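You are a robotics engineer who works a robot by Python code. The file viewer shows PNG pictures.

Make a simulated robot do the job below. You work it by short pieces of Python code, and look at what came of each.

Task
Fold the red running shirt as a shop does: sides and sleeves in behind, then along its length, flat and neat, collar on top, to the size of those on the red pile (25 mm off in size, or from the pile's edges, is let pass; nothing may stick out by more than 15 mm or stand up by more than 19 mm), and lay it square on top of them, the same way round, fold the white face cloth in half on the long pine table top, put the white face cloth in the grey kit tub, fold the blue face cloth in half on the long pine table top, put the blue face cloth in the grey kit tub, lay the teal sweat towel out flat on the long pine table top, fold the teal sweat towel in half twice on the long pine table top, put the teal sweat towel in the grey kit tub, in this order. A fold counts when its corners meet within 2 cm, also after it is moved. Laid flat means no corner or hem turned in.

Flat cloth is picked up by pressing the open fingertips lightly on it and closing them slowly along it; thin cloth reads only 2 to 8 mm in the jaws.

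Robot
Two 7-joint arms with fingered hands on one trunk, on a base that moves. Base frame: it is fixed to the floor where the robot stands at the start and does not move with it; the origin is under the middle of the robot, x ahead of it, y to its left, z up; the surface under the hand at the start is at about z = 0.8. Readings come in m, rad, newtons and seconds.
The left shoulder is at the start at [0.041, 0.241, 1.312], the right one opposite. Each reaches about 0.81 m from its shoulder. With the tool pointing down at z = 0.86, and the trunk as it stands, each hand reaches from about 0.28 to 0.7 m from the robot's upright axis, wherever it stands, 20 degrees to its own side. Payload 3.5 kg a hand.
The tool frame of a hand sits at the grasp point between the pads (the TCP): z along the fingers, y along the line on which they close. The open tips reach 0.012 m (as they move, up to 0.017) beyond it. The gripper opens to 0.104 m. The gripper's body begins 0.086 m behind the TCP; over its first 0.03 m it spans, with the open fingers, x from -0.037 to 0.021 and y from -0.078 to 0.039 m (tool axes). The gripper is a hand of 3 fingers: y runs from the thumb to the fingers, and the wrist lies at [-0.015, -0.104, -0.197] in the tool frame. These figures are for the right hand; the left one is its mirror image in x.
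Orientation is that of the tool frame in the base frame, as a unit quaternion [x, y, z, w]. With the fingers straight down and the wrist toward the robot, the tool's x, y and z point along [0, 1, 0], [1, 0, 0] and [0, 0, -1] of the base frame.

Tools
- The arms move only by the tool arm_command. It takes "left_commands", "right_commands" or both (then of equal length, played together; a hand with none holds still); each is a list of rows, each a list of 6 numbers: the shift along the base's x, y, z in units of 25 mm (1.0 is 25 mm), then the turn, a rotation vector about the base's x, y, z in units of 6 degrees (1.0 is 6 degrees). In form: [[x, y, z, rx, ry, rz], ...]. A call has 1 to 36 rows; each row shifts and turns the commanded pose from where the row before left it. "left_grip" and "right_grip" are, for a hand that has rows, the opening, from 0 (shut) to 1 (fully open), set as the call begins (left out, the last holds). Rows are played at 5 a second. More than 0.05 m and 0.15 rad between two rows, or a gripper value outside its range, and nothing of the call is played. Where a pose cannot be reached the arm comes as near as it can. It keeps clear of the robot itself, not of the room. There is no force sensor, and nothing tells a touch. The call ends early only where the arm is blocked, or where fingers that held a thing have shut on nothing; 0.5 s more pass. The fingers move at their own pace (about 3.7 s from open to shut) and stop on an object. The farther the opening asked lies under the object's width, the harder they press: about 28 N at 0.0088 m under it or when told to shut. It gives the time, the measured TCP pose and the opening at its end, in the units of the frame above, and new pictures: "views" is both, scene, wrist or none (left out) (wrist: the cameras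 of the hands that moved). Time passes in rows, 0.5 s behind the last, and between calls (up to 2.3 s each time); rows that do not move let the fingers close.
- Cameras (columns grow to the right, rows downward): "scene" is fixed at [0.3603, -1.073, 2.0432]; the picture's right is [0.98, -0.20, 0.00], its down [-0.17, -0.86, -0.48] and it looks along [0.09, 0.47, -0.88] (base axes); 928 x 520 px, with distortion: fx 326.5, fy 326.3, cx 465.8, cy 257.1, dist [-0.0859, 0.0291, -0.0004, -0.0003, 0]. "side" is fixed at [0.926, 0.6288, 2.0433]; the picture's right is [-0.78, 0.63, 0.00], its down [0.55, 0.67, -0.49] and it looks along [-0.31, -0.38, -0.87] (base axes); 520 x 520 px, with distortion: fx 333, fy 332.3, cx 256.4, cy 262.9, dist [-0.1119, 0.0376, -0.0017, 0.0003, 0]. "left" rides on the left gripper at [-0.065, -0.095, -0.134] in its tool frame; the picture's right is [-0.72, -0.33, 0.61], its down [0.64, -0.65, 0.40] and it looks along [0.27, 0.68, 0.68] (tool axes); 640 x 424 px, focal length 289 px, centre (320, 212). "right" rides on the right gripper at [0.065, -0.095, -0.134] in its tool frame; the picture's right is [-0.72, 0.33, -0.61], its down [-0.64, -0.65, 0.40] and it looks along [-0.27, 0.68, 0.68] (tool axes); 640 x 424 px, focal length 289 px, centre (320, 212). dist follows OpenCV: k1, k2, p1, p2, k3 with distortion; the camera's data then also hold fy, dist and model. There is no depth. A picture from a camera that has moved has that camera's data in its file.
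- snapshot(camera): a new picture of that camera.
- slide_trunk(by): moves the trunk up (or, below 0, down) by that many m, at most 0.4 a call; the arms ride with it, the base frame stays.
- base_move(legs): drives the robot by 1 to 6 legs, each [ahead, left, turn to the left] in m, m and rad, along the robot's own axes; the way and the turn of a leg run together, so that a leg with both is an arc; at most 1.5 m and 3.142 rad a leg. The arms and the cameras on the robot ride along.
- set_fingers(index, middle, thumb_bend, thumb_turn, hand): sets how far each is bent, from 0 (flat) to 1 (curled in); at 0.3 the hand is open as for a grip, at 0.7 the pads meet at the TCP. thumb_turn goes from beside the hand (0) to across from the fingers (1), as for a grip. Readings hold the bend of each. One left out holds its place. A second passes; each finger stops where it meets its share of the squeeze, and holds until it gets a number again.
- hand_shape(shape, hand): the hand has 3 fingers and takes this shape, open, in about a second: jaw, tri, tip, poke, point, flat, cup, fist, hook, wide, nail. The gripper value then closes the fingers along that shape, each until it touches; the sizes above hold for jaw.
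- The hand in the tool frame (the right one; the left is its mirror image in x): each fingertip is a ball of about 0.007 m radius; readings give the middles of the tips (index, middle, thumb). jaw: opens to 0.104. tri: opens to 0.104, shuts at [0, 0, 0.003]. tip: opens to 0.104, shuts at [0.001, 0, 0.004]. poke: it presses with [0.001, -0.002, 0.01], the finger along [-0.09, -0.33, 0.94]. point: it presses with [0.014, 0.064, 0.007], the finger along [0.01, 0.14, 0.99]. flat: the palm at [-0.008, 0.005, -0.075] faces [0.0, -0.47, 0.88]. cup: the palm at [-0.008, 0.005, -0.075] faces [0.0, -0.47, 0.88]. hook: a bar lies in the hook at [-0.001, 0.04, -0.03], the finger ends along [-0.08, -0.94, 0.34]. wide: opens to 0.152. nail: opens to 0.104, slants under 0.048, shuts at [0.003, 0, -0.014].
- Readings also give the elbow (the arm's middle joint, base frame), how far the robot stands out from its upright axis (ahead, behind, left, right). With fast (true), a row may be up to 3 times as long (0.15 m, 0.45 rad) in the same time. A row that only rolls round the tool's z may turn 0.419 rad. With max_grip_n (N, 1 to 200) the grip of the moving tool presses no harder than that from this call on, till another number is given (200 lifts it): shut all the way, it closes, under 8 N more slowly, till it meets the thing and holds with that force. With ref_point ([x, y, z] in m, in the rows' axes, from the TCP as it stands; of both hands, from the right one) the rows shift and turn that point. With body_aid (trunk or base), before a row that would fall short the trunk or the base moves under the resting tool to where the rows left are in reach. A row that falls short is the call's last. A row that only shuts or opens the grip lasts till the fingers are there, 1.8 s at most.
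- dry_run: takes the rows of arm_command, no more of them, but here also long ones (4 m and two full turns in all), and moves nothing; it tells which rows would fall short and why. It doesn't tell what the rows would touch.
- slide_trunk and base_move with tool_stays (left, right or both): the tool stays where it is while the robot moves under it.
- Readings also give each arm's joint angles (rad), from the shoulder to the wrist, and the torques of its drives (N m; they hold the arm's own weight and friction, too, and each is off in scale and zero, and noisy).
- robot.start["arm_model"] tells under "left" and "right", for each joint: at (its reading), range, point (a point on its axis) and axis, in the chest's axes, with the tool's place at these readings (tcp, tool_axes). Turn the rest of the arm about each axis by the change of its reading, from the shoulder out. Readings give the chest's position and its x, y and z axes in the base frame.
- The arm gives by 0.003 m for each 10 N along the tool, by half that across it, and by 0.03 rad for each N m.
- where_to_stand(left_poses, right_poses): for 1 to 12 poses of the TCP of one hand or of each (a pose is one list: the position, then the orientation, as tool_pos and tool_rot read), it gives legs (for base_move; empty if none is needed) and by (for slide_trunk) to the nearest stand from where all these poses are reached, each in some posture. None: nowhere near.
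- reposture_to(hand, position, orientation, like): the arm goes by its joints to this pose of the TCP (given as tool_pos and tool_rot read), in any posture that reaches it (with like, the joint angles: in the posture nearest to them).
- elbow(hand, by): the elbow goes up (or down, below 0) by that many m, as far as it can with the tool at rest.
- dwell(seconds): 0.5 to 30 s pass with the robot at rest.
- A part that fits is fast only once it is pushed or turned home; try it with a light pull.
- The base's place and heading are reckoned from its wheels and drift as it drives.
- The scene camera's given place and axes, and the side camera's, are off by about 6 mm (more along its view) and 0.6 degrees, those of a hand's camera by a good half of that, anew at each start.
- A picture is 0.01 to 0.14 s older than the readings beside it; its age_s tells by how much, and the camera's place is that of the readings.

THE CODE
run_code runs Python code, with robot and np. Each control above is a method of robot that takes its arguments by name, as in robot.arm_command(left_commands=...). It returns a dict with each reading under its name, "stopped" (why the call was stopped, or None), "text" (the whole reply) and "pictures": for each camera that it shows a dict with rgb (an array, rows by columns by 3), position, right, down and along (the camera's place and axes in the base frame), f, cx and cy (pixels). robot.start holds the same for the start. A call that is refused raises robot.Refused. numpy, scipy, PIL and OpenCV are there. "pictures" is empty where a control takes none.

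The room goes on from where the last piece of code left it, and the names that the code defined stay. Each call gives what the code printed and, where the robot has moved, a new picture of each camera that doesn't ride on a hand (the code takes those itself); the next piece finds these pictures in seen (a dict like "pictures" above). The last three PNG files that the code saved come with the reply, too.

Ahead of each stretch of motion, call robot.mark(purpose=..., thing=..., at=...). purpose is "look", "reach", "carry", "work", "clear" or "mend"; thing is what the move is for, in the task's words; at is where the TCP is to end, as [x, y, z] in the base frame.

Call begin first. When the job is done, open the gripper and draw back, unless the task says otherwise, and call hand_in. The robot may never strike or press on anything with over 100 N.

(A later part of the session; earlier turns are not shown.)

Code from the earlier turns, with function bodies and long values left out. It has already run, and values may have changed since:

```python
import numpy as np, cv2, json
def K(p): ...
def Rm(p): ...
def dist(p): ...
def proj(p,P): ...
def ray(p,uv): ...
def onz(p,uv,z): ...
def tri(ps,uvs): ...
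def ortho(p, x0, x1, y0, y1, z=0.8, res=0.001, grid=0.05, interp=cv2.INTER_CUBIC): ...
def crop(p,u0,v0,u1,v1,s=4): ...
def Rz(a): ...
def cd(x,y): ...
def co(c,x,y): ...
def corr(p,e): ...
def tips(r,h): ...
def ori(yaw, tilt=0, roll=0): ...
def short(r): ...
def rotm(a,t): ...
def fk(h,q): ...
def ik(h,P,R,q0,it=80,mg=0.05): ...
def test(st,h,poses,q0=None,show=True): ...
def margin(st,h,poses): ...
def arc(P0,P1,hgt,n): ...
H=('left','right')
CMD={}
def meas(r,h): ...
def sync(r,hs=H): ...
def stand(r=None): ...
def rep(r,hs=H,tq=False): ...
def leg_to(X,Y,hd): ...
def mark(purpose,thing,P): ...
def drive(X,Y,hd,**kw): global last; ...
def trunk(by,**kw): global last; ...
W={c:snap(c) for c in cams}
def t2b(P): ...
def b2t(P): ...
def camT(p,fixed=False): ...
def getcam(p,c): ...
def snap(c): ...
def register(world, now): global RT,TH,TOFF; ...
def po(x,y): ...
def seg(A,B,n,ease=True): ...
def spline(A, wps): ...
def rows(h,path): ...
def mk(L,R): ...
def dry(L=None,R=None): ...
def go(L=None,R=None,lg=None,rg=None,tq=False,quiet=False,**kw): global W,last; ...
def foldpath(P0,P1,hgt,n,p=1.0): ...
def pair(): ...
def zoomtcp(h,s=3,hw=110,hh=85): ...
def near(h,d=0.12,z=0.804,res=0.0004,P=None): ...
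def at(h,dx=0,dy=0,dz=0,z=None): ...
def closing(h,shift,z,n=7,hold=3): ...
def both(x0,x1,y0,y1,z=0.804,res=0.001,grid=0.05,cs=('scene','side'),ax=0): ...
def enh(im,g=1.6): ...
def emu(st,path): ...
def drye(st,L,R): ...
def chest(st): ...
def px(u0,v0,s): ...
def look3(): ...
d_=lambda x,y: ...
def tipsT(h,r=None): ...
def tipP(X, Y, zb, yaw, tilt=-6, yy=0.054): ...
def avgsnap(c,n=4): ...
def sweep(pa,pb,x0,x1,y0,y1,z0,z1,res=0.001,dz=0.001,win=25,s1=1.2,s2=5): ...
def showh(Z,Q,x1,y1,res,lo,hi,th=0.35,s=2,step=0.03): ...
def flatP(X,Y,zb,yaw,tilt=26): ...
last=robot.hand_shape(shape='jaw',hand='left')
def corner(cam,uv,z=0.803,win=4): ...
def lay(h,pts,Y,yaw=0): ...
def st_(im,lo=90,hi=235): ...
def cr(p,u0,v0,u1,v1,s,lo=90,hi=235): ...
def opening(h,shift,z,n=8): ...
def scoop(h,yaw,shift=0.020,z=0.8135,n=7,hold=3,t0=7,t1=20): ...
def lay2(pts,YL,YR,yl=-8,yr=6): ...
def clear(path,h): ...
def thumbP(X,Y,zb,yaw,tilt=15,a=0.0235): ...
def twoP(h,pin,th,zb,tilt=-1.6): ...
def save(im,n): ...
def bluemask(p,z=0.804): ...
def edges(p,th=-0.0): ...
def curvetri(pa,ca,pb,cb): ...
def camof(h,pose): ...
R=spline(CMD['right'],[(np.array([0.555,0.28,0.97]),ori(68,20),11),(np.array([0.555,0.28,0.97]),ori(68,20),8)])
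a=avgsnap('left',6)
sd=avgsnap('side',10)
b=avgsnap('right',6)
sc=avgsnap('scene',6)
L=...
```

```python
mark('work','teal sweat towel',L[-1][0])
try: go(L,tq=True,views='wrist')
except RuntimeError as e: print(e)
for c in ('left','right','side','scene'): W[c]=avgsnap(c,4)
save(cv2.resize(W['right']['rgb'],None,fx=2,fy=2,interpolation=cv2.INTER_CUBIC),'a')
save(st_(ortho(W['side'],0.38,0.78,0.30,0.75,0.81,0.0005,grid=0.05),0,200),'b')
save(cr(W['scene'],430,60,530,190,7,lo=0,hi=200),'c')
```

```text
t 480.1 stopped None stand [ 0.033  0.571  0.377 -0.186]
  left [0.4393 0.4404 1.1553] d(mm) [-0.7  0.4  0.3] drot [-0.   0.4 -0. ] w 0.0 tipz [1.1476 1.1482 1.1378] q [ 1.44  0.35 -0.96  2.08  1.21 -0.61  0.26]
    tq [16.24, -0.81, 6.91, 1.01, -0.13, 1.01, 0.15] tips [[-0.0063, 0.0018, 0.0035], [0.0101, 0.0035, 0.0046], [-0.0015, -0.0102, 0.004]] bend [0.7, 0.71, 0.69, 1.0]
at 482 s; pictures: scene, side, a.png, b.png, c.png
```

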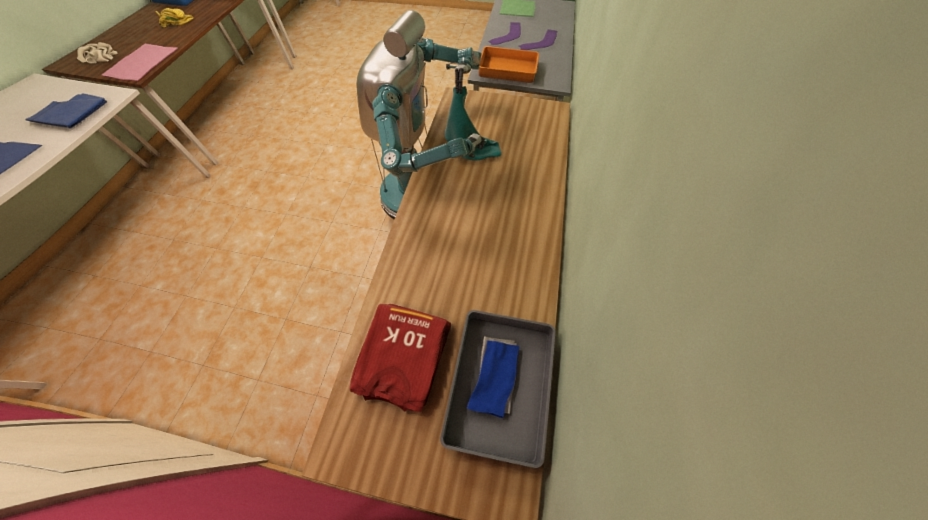

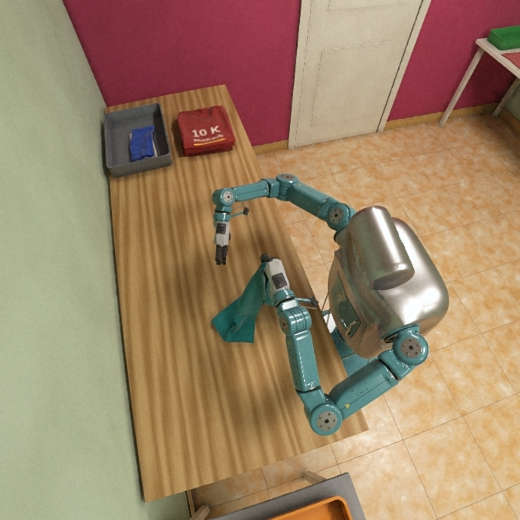

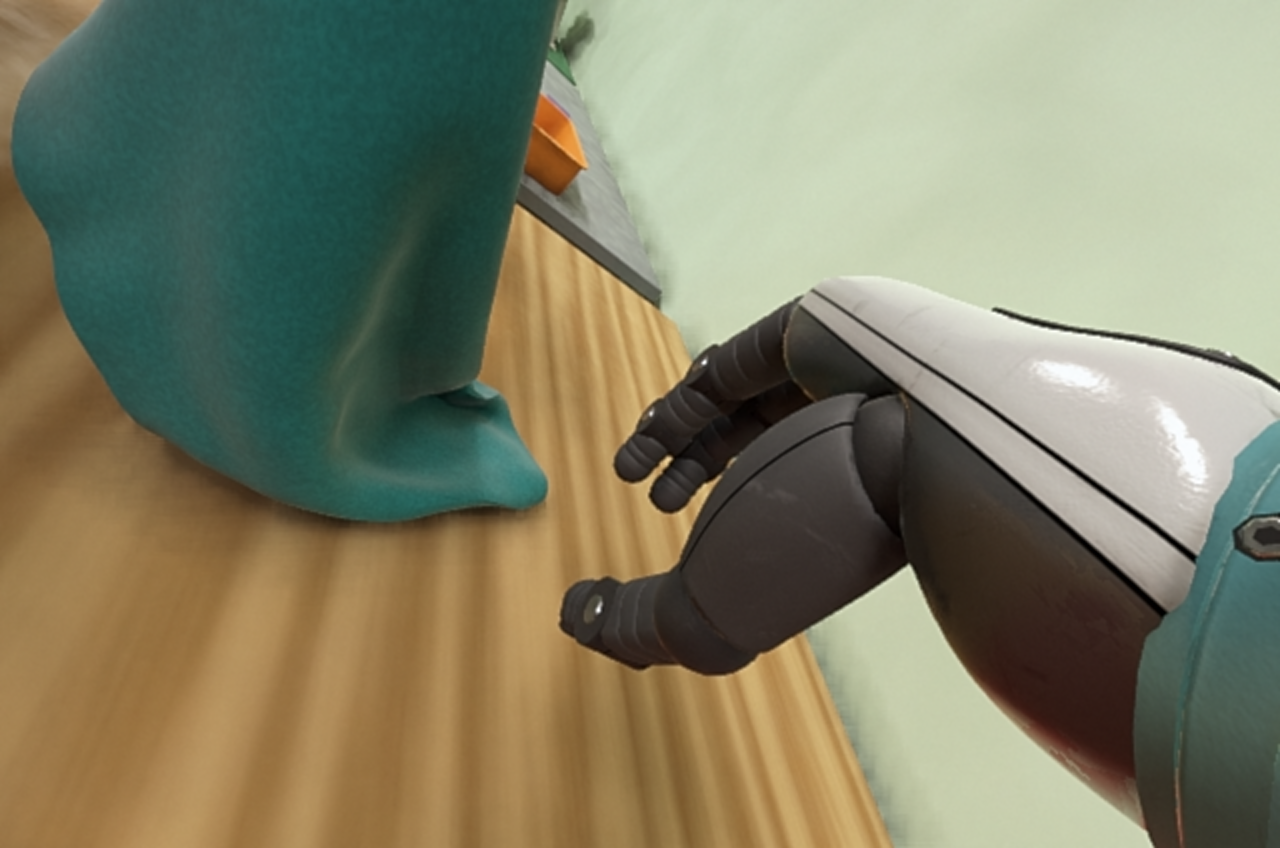

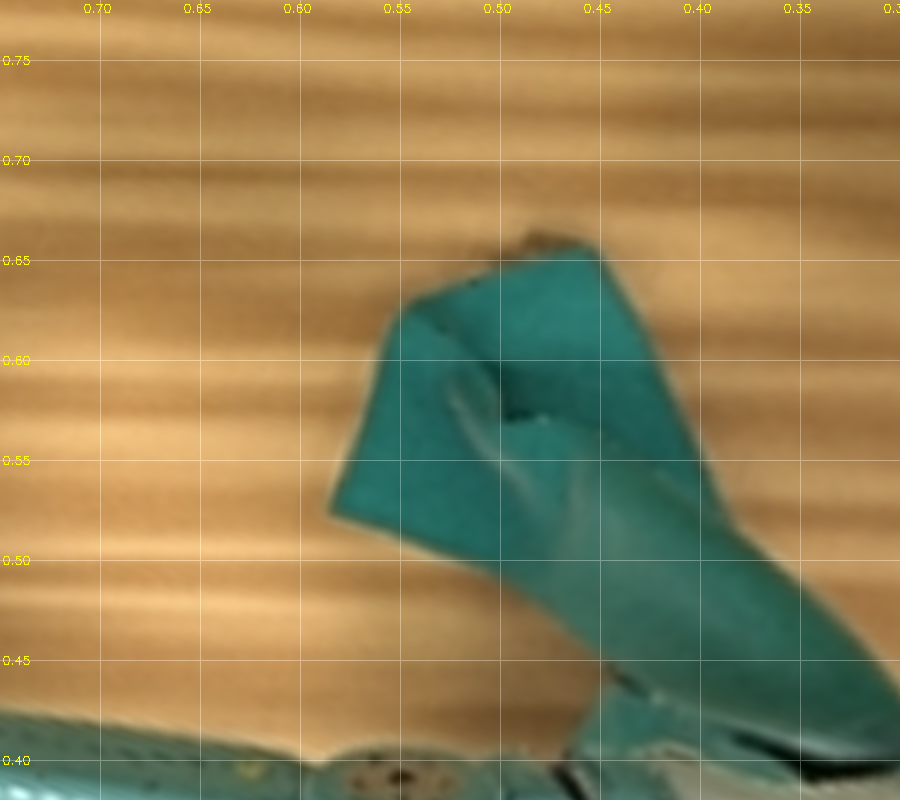

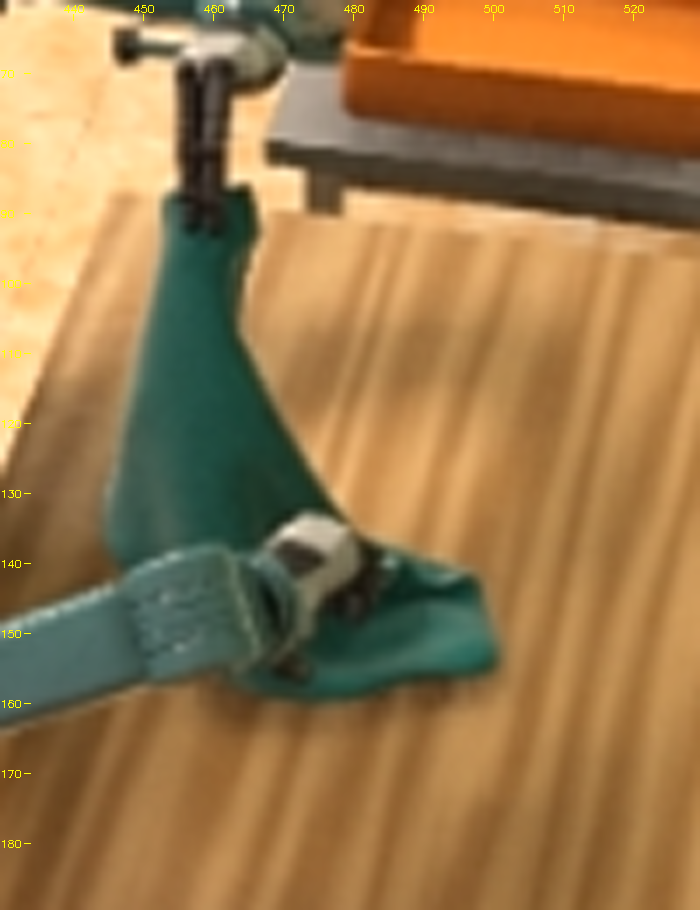

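```python
ST=(-0.06,0.17,0)
Lp=spline(CMD['left'],[(np.array([0.452,0.335,1.04]),ori(-50,46),7),(np.array([0.462,0.215,0.91]),ori(-15,40),7),(np.array([0.468,0.145,0.828]),ori(10,36),7)])
st3=(ST[0],ST[1],ST[2],-0.186)
print(margin(st3,'left',[CMD['left']]+Lp))
mark('work','teal sweat towel',CMD['left'][0])
drive(*ST,tool_stays='left')
for c in ('left','right','side','scene'): W[c]=avgsnap(c,3)
save(cv2.resize(W['right']['rgb'],None,fx=2,fy=2,interpolation=cv2.INTER_CUBIC),'a')
save(st_(ortho(W['side'],0.30,0.78,0.20,0.75,0.81,0.0006,grid=0.05),0,200),'b')
Lp=spline(CMD['left'],[(np.array([0.452,0.335,1.04]),ori(-50,46),7),(np.array([0.462,0.215,0.91]),ori(-15,40),7),(np.array([0.468,0.145,0.828]),ori(10,36),7)])
r=dry(Lp)
```

```text
0.024964789174982294
t 490.9 stopped None stand [-0.057  0.161  0.549 -0.186]
  left [0.4405 0.4347 1.1552] d(mm) [0. 0. 0.] drot [0. 0. 0.] w 0.0 tipz [1.1475 1.1481 1.1362] q [ 1.14  0.97 -0.29  1.46  2.47 -1.41 -0.92]
  right [ 0.4642 -0.1303  0.97  ] d(mm) [0. 0. 0.] drot [0. 0. 0.] w 0.0367 tipz [0.9677 0.9684 0.9509] q [ 0.98  1.13 -0.52  1.66  2.03 -1.23 -0.89]
every row is in reach
left fingertips at the last pose, as now bent (base frame): [[0.493, -0.017, 0.827], [0.497, -0.002, 0.827], [0.484, -0.009, 0.819]]
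at 492 s; pictures: scene, side, a.png, b.png
```

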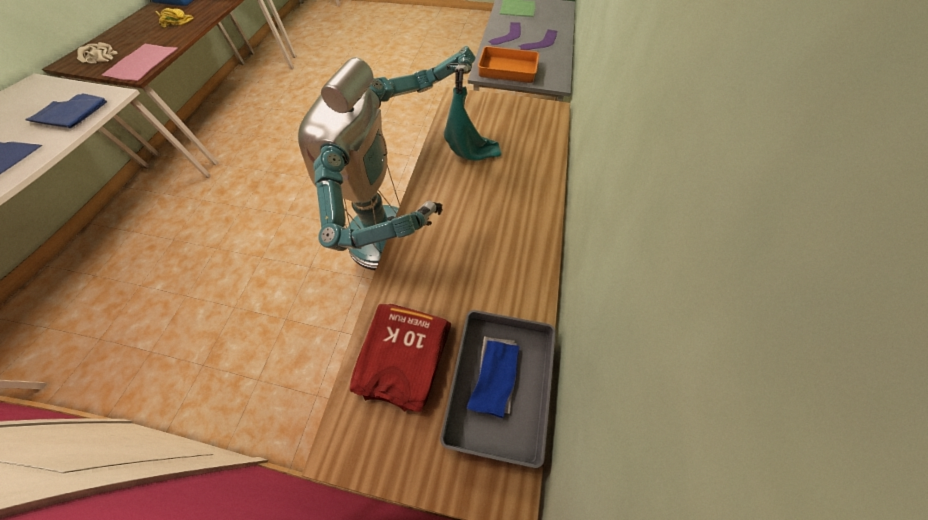

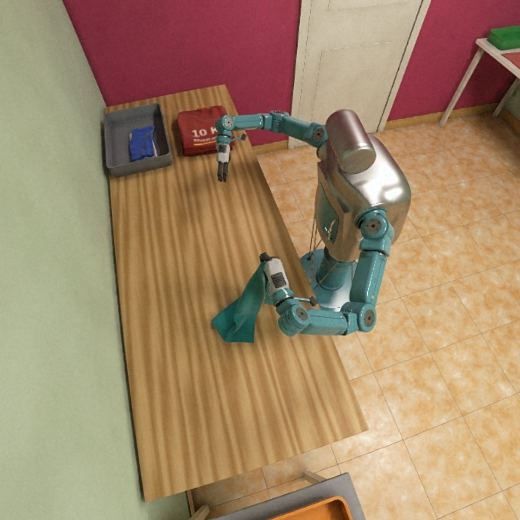

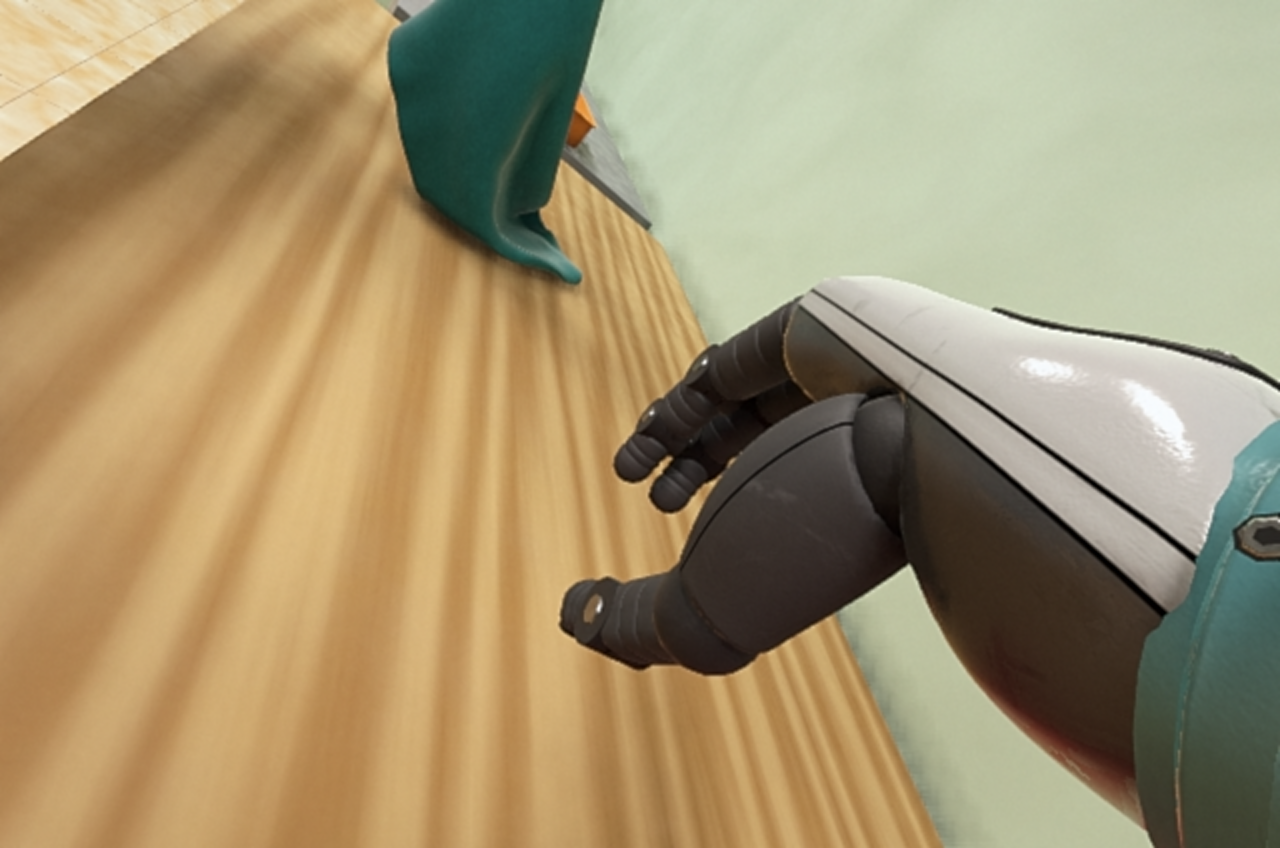

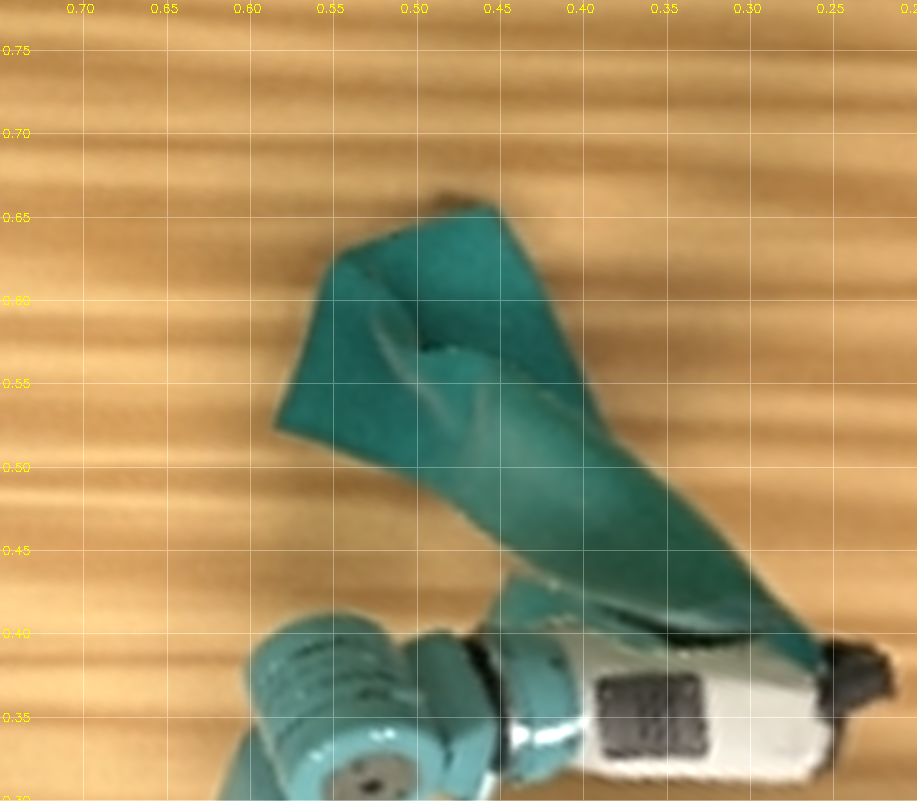

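```python
mark('work','teal sweat towel',Lp[-1][0])
try: go(Lp,tq=True,views='wrist')
except RuntimeError as e: print(e)
for c in ('left','right','side','scene'): W[c]=avgsnap(c,4)
save(np.concatenate([W['left']['rgb'],W['right']['rgb']],1),'a')
save(st_(ortho(W['side'],0.30,0.72,0.05,0.65,0.81,0.0005,grid=0.05),0,200),'b')
save(st_(ortho(W['right'],0.30,0.72,0.05,0.65,0.81,0.0005,grid=0.05),0,200),'c')
```

```text
t 496.3 stopped None stand [-0.057  0.161  0.549 -0.186]
  left [0.4679 0.1449 0.8287] d(mm) [-0.1 -0.1  0.7] drot [ 0.4 -0.2  0. ] w 0.0 tipz [0.8187 0.82   0.8111] q [ 0.51 -0.07 -1.01  1.76 -0.94 -1.42  1.09]
    tq [10.3, -4.23, 1.09, 5.24, -0.75, 0.47, 0.15] tips [[-0.006, 0.0008, 0.0043], [0.0105, 0.0037, 0.0049], [0.0003, -0.0116, 0.0046]] bend [0.71, 0.71, 0.69, 1.0]
at 496 s; pictures: scene, side, a.png, b.png, c.png
```

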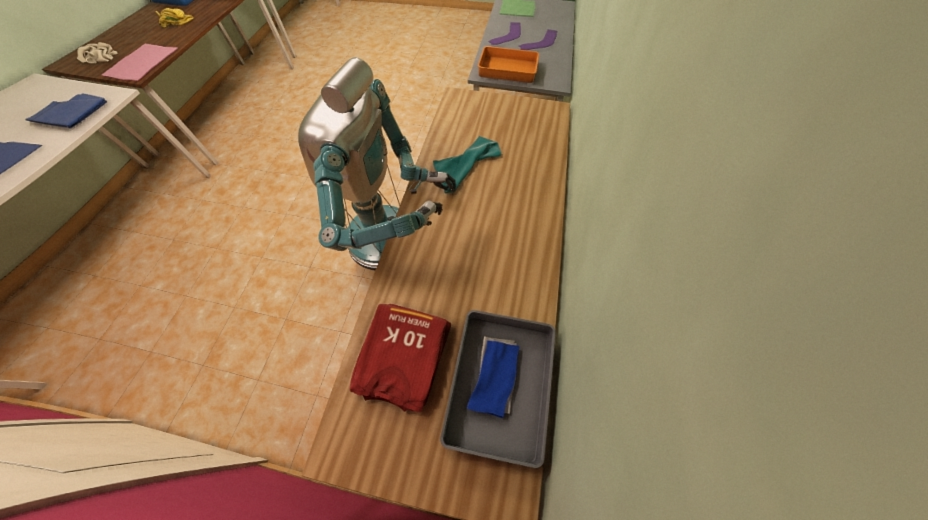

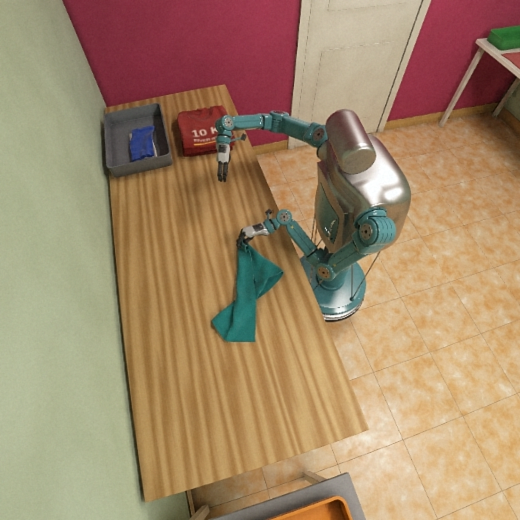

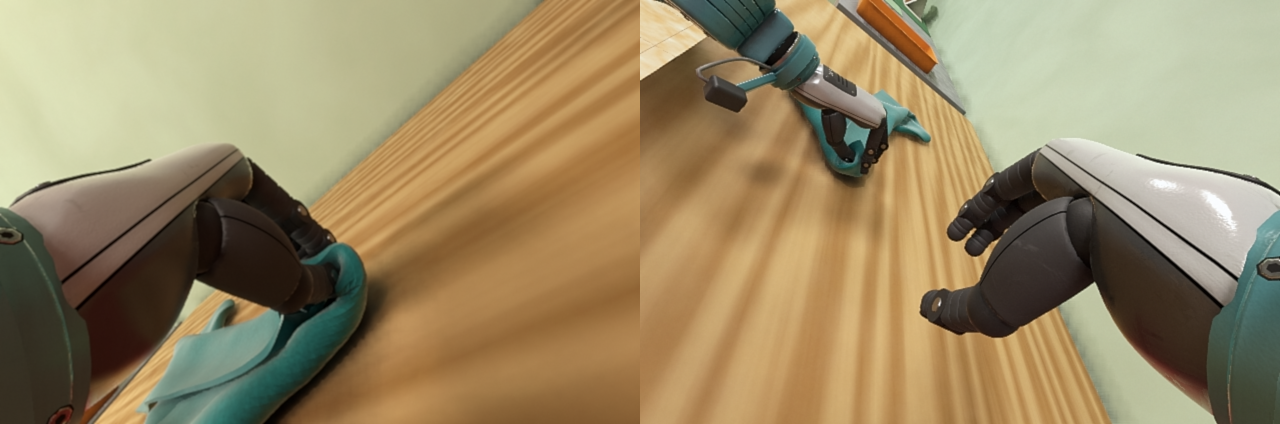

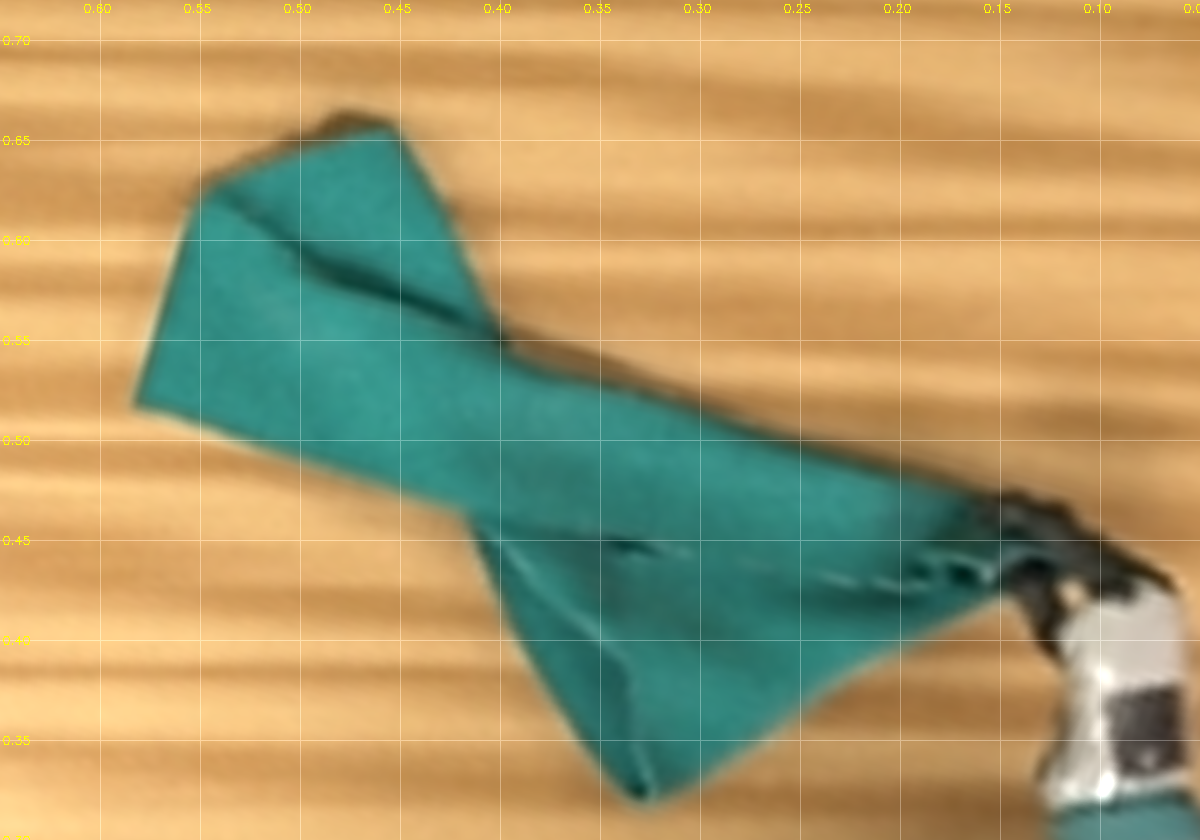

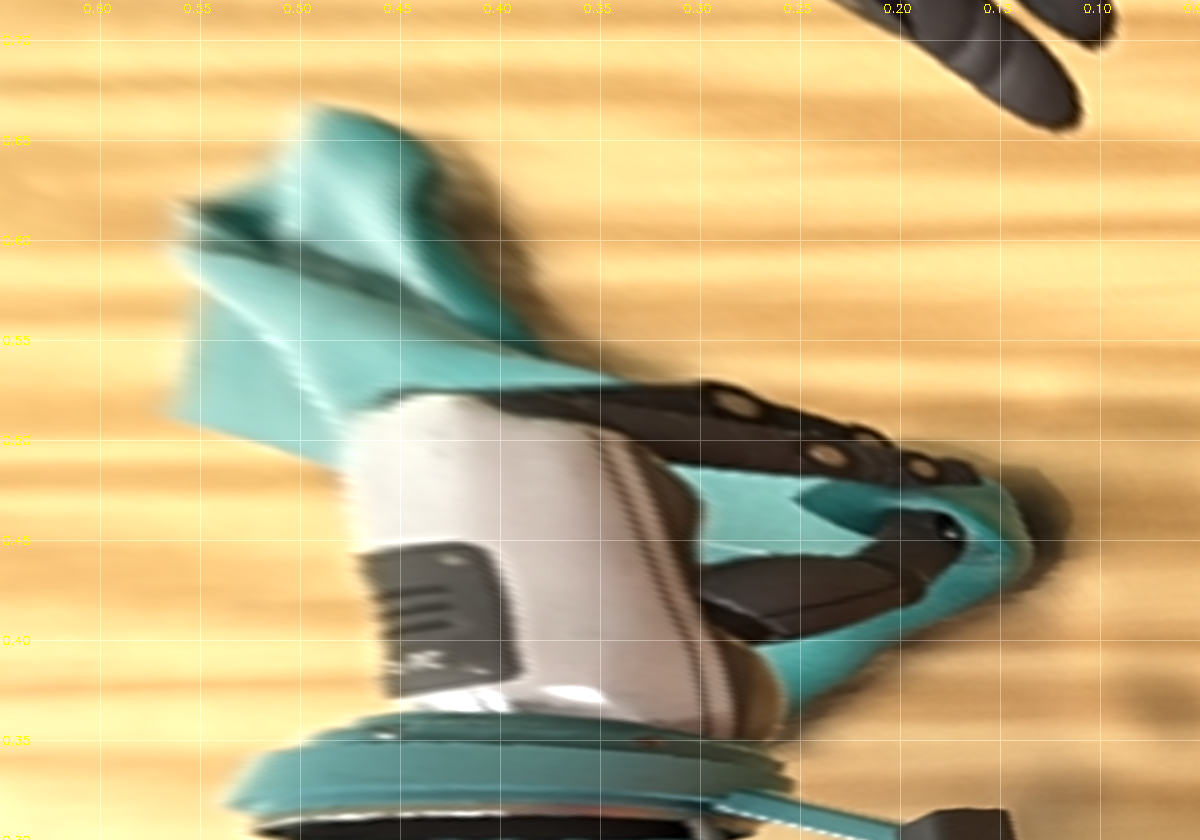

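```python
c0=CMD['left'][0]
L=spline(CMD['left'],[(c0+[0,0,0.004],ori(10,36),3),(c0+[-0.028,-0.003,0.026],ori(10,33),4),(np.array([0.44,0.20,0.925]),ori(0,24),5),(np.array([0.495,0.575,0.90]),ori(-52,12),15)])
R=spline(CMD['right'],[(CMD['right'][0],CMD['right'][1],12),(np.array([0.44,0.085,0.915]),ori(55,15),15)])
r=dry(L,R)
assert 'fall short' not in r['text']
mark('reach','teal sweat towel',L[-1][0])
try: go(L,R,lg=0.36,rg=0.36,tq=True,views='wrist')
except RuntimeError as e: print(e)
for c in ('left','right','side','scene'): W[c]=avgsnap(c,5)
save(np.concatenate([W['left']['rgb'],W['right']['rgb']],1),'a')
save(st_(ortho(W['side'],0.30,0.72,0.05,0.65,0.81,0.0005,grid=0.05),0,200),'b')
save(np.concatenate([st_(ortho(W['left'],0.44,0.66,0.42,0.62,0.804,0.0003,grid=0.02),0,220)[:660],st_(ortho(W['right'],0.36,0.558,0.08,0.32,0.815,0.0003,grid=0.02),0,220)[:660]],1),'c')
```

```text
every row is in reach
left fingertips at the last pose, as now bent (base frame): [[0.678, 0.372, 0.897], [0.694, 0.373, 0.896], [0.681, 0.385, 0.894]]
right fingertips at the last pose, as now bent (base frame): [[0.46, -0.035, 0.918], [0.469, -0.05, 0.918], [0.42, -0.068, 0.905]]
t 503.1 stopped None stand [-0.057  0.161  0.549 -0.186]
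  left [0.4952 0.5753 0.9   ] d(mm) [0.2 0.3 0. ] drot [0.1 0.  0.1] w 0.0387 tipz [0.8949 0.8944 0.885 ] q [ 0.79  0.92 -0.1   1.36  1.58 -1.46 -0.93]
    tq [13.03, 5.5, 5.07, 3.63, 0.51, 0.48, 0.21] tips [[-0.0061, 0.0259, 0.0035], [0.0116, 0.0263, 0.0041], [-0.0002, -0.0271, 0.0025]] bend [0.56, 0.55, 0.55, 1.0]
  right [0.4398 0.0847 0.9156] d(mm) [-0.2 -0.3  0.6] drot [ 0.1 -0.3  0. ] w 0.0367 tipz [0.9112 0.912  0.8985] q [ 1.05  0.77 -0.86  2.13  1.07 -1.05  0.16]
    tq [9.41, 1.89, 4.86, 2.34, -0.06, 0.88, -0.02] tips [[0.0058, 0.0259, 0.0043], [-0.0107, 0.0259, 0.0036], [0.0004, -0.0272, 0.0031]] bend [0.56, 0.56, 0.56, 1.0]
at 503 s; pictures: scene, side, a.png, b.png, c.png
```

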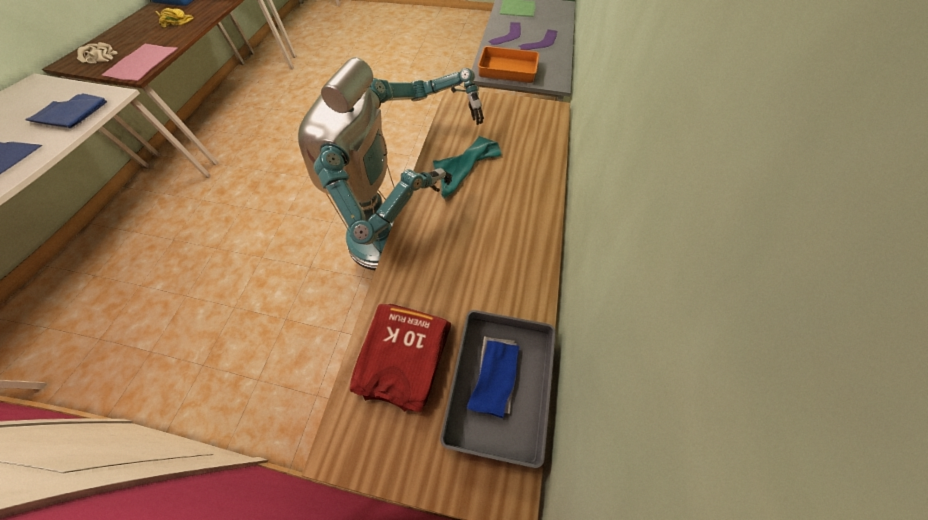

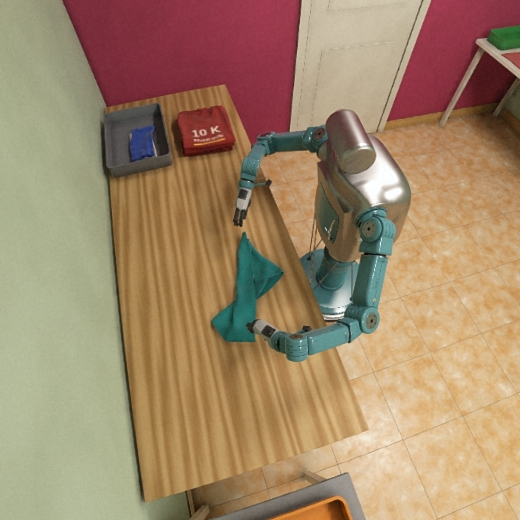

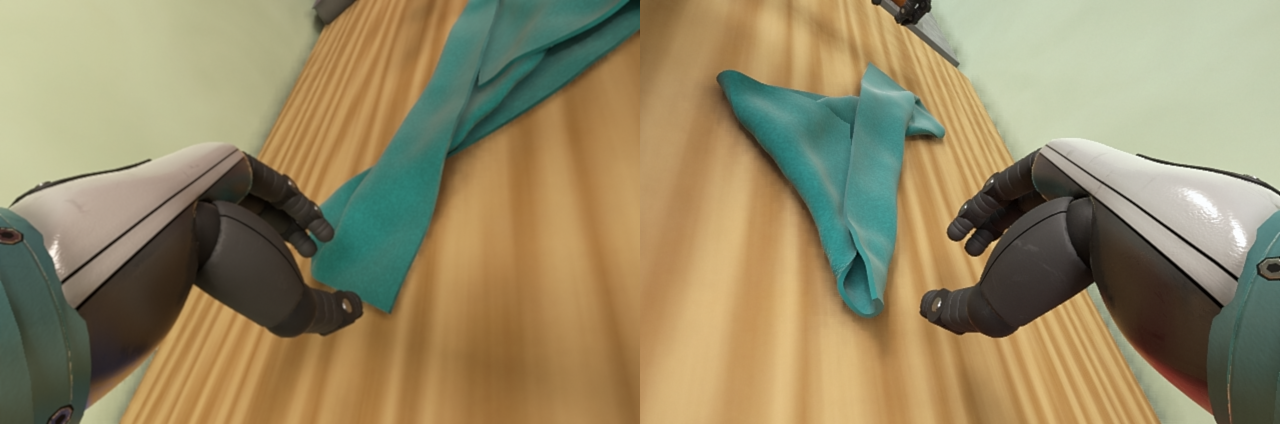

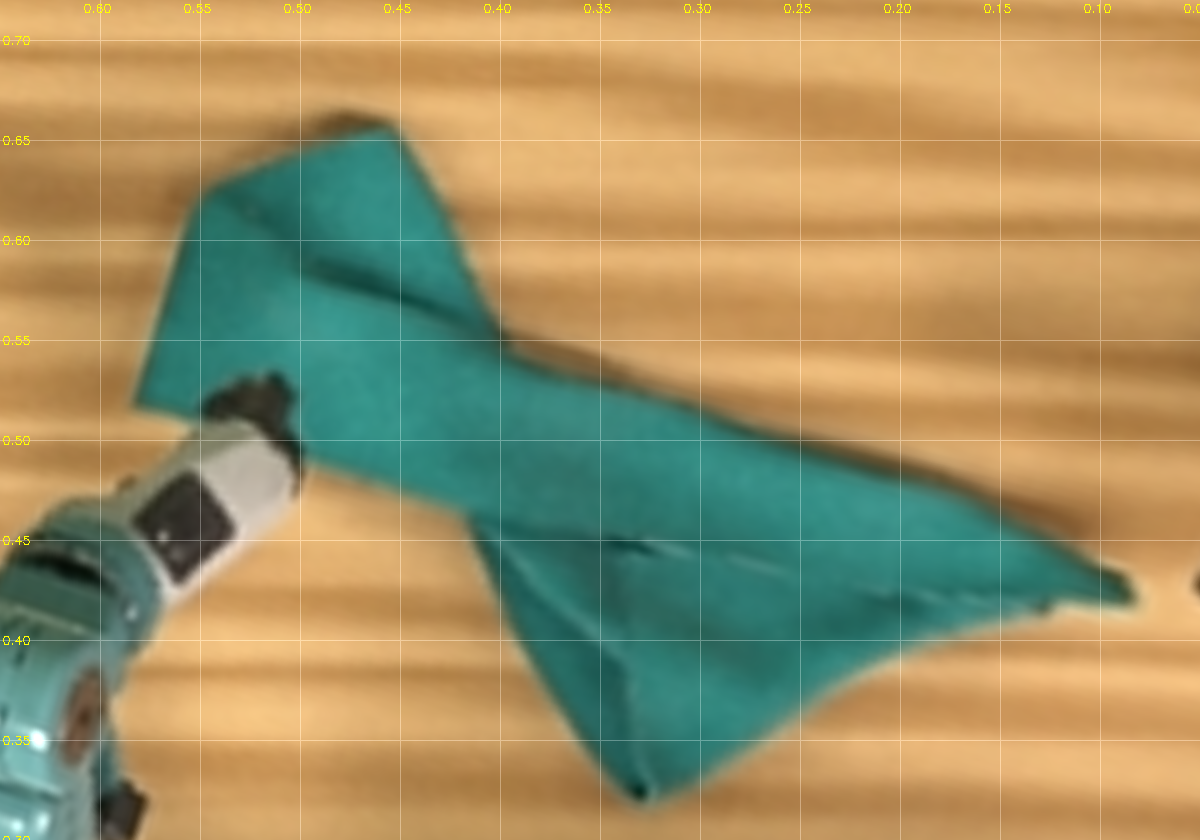

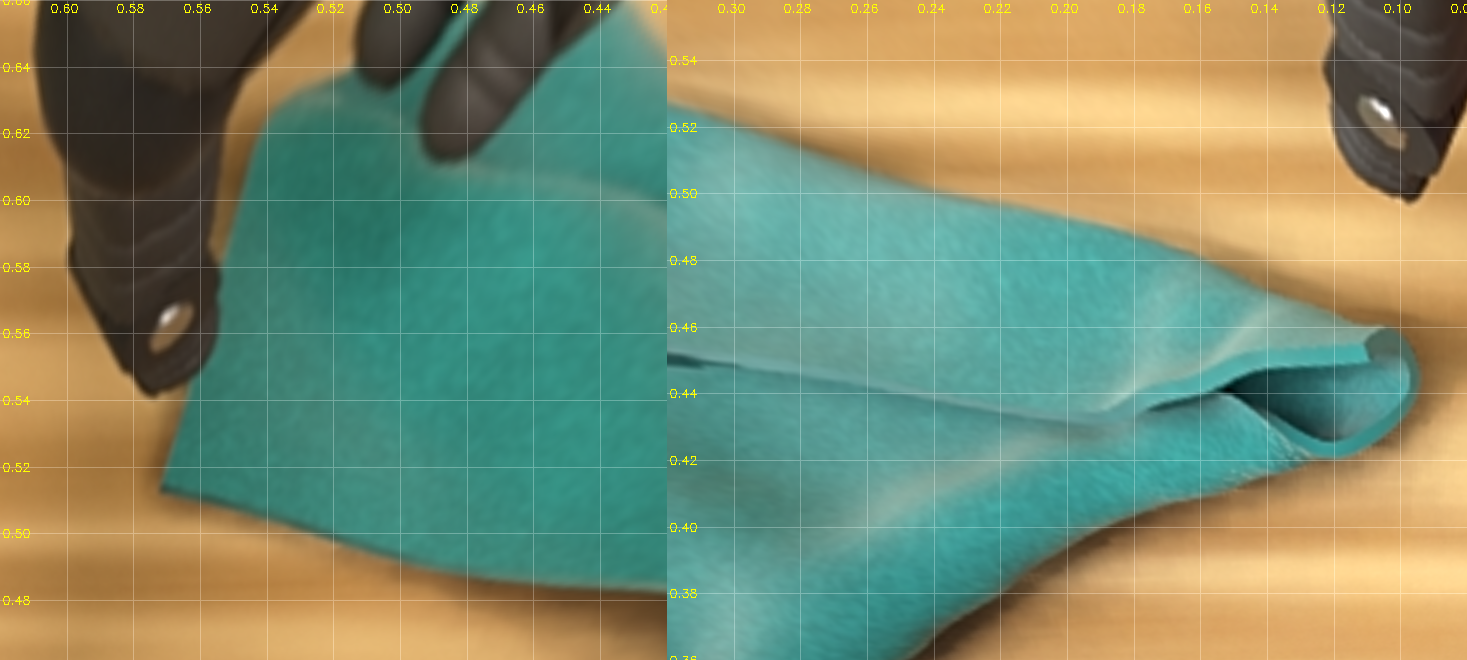

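```python
register([(0.517,0.583),(0.517,0.283)],[(0.513,0.572),(0.513,0.272)])
a=avgsnap('left',8);b=avgsnap('right',8);sd=avgsnap('side',8);sc=avgsnap('scene',8)
save(cr(b,180,215,330,335,8,lo=0,hi=220),'a')
save(cr(sd,228,222,268,262,20,lo=0,hi=220),'b')
save(cr(sc,425,170,470,210,20,lo=0,hi=220),'c')
uv=proj(sd,[(0.419,0.082,0.81)])[0];print(uv)
print(tri([b,sd],[(234,297),uv]))
print(onz(a,[(389,313)],0.805),stand())
```

```text
reg 0.0 [-0.004 -0.011  0.   ] res [[0.0, 0.0], [0.0, 0.0]]
[244.368  231.1443]
(array([0.4282, 0.1077, 0.8511]), [0.0038, 0.0038])
[[0.517  0.5832 0.805 ]] (np.float64(-0.05344829170165708), np.float64(0.1719014348420773), np.float64(0.5485096743548757), -0.1856)
at 503 s; pictures: a.png, b.png, c.png
```

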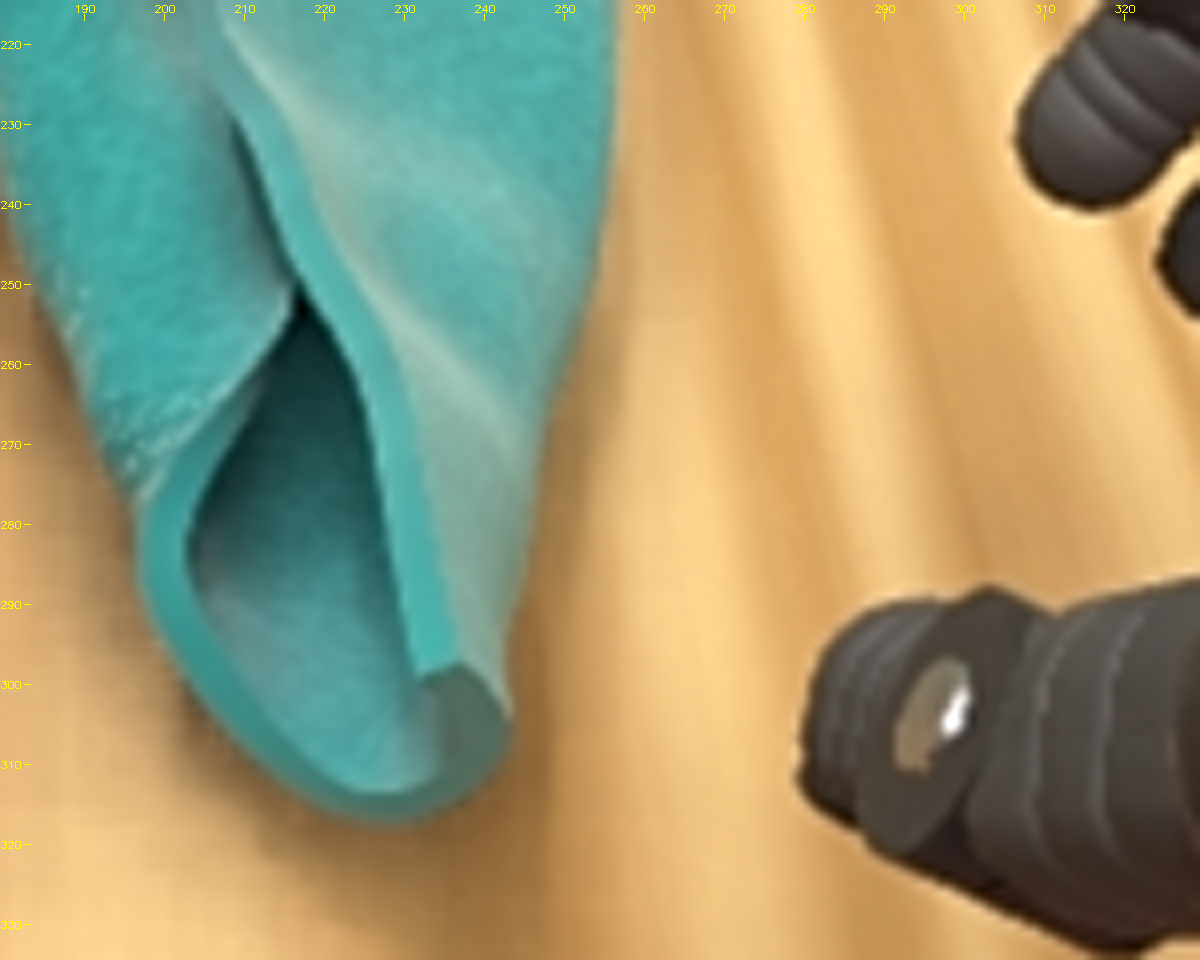

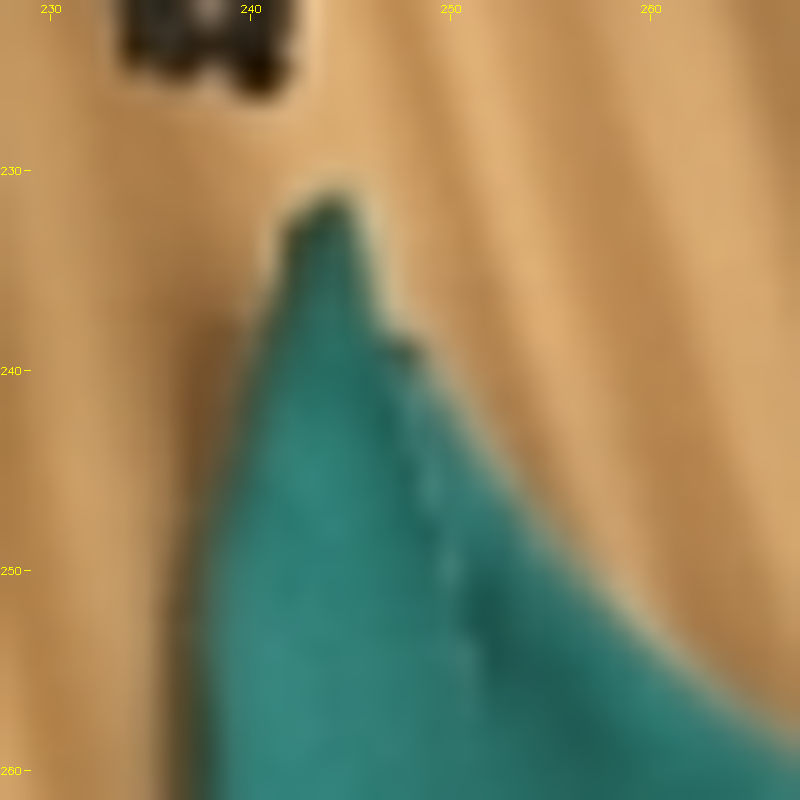

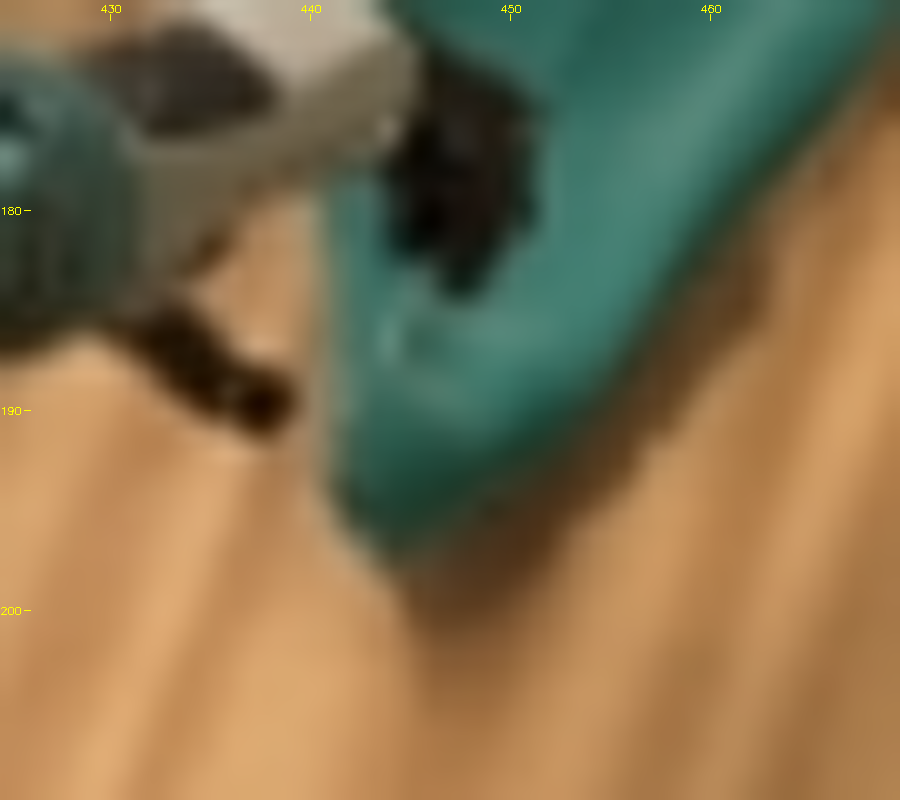

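```python
print(curvetri(b,[(233.5,297),(232.5,285),(230,270),(226,258),(220,247),(213,231)],sd,[(244.3,230.5),(244.8,232),(246.2,238),(248.3,243),(250.3,250),(251.5,257),(253,265)]))
print(tri([b,sd],[(199,283),(248,238.3)]),tri([b,sd],[(241,305),(241.6,233)]))
print(onz(a,[(389,313),(405,277),(420,245),(365,302),(340,291)],0.805))
```

```text
[[0.4272 0.1063 0.8532 0.003 ]
 [0.4264 0.1116 0.8582 0.0008]
 [0.4261 0.1219 0.8591 0.    ]
 [0.4267 0.1336 0.8552 0.0001]
 [0.427  0.1464 0.849  0.0001]
 [0.4251 0.163  0.845  0.0002]]
(array([0.4189, 0.1306, 0.823 ]), [0.0037, 0.0037]) (array([0.4406, 0.1064, 0.8403]), [0.0036, 0.0036])
[[0.517  0.5832 0.805 ]
 [0.5078 0.5513 0.805 ]
 [0.4982 0.5212 0.805 ]
 [0.5442 0.5757 0.805 ]
 [0.5785 0.5665 0.805 ]]
at 503 s; pictures: none, as the robot has not moved
```

```python
u=np.array([np.cos(np.radians(-20)),np.sin(np.radians(-20)),0])
PL=np.array([0.510,0.560,0.8118])+0.009*u
PR=np.array([0.433,0.125,0.844]);yR=5
L=spline(CMD['left'],[(PL+[0,0,0.025],ori(-22,4),8),(PL,ori(-20,3),4)])
R=spline(CMD['right'],[(PR+[-0.003,0,0.04],ori(yR+3,12),8),(PR,ori(yR,12),4)])
r=dry(L,R)
assert 'fall short' not in r['text']
mark('reach','teal sweat towel',PR)
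try: go(L,R,lg=0.36,rg=0.32,tq=True,views='wrist')
except RuntimeError as e: print(e)
bprev=b
for c in ('left','right'): W[c]=avgsnap(c,5)
for h in H: print(tips(last,h))
save(np.concatenate([cr(W['left'],280,180,460,360,4,lo=0,hi=220),cr(W['right'],180,180,360,360,4,lo=0,hi=220)],1),'a')
```

```text
every row is in reach
left fingertips at the last pose, as now bent (base frame): [[0.705, 0.318, 0.81], [0.716, 0.331, 0.81], [0.67, 0.359, 0.808]]
right fingertips at the last pose, as now bent (base frame): [[0.469, -0.026, 0.846], [0.464, -0.042, 0.846], [0.418, -0.015, 0.836]]
t 506.0 stopped None stand [-0.053  0.172  0.549 -0.186]
  left [0.5181 0.5566 0.8133] d(mm) [-0.3 -0.3  1.5] drot [ 0.2 -0.4 -0.1] w 0.0387 tipz [0.8042 0.8038 0.8023] q [ 0.61  0.84 -0.21  1.62  1.02 -1.15 -0.18]
    tq [10.7, 5.28, 4.92, 3.27, -0.09, 0.27, 0.13] tips [[-0.0061, 0.0259, 0.0035], [0.0116, 0.0263, 0.0041], [-0.0002, -0.0271, 0.0025]] bend [0.56, 0.56, 0.55, 1.0]
  right [0.4324 0.1243 0.8445] d(mm) [-0.6 -0.7  0.5] drot [ 0.2 -0.  -0.1] w 0.0343 tipz [0.8384 0.8388 0.8292] q [ 0.91  0.39 -1.11  2.18  0.06 -1.71  1.11]
    tq [8.84, -1.01, 3.59, 3.55, -0.56, 0.37, 0.01] tips [[0.0061, 0.0243, 0.0043], [-0.0105, 0.0239, 0.0037], [0.0006, -0.0253, 0.0031]] bend [0.57, 0.57, 0.56, 1.0]
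[[0.5405 0.542  0.8112]
 [0.547  0.5585 0.8108]
 [0.4928 0.5657 0.8093]]
[[0.4564 0.1325 0.8454]
 [0.4574 0.1159 0.8458]
 [0.4083 0.1229 0.8362]]
at 506 s; pictures: scene, side, a.png
```

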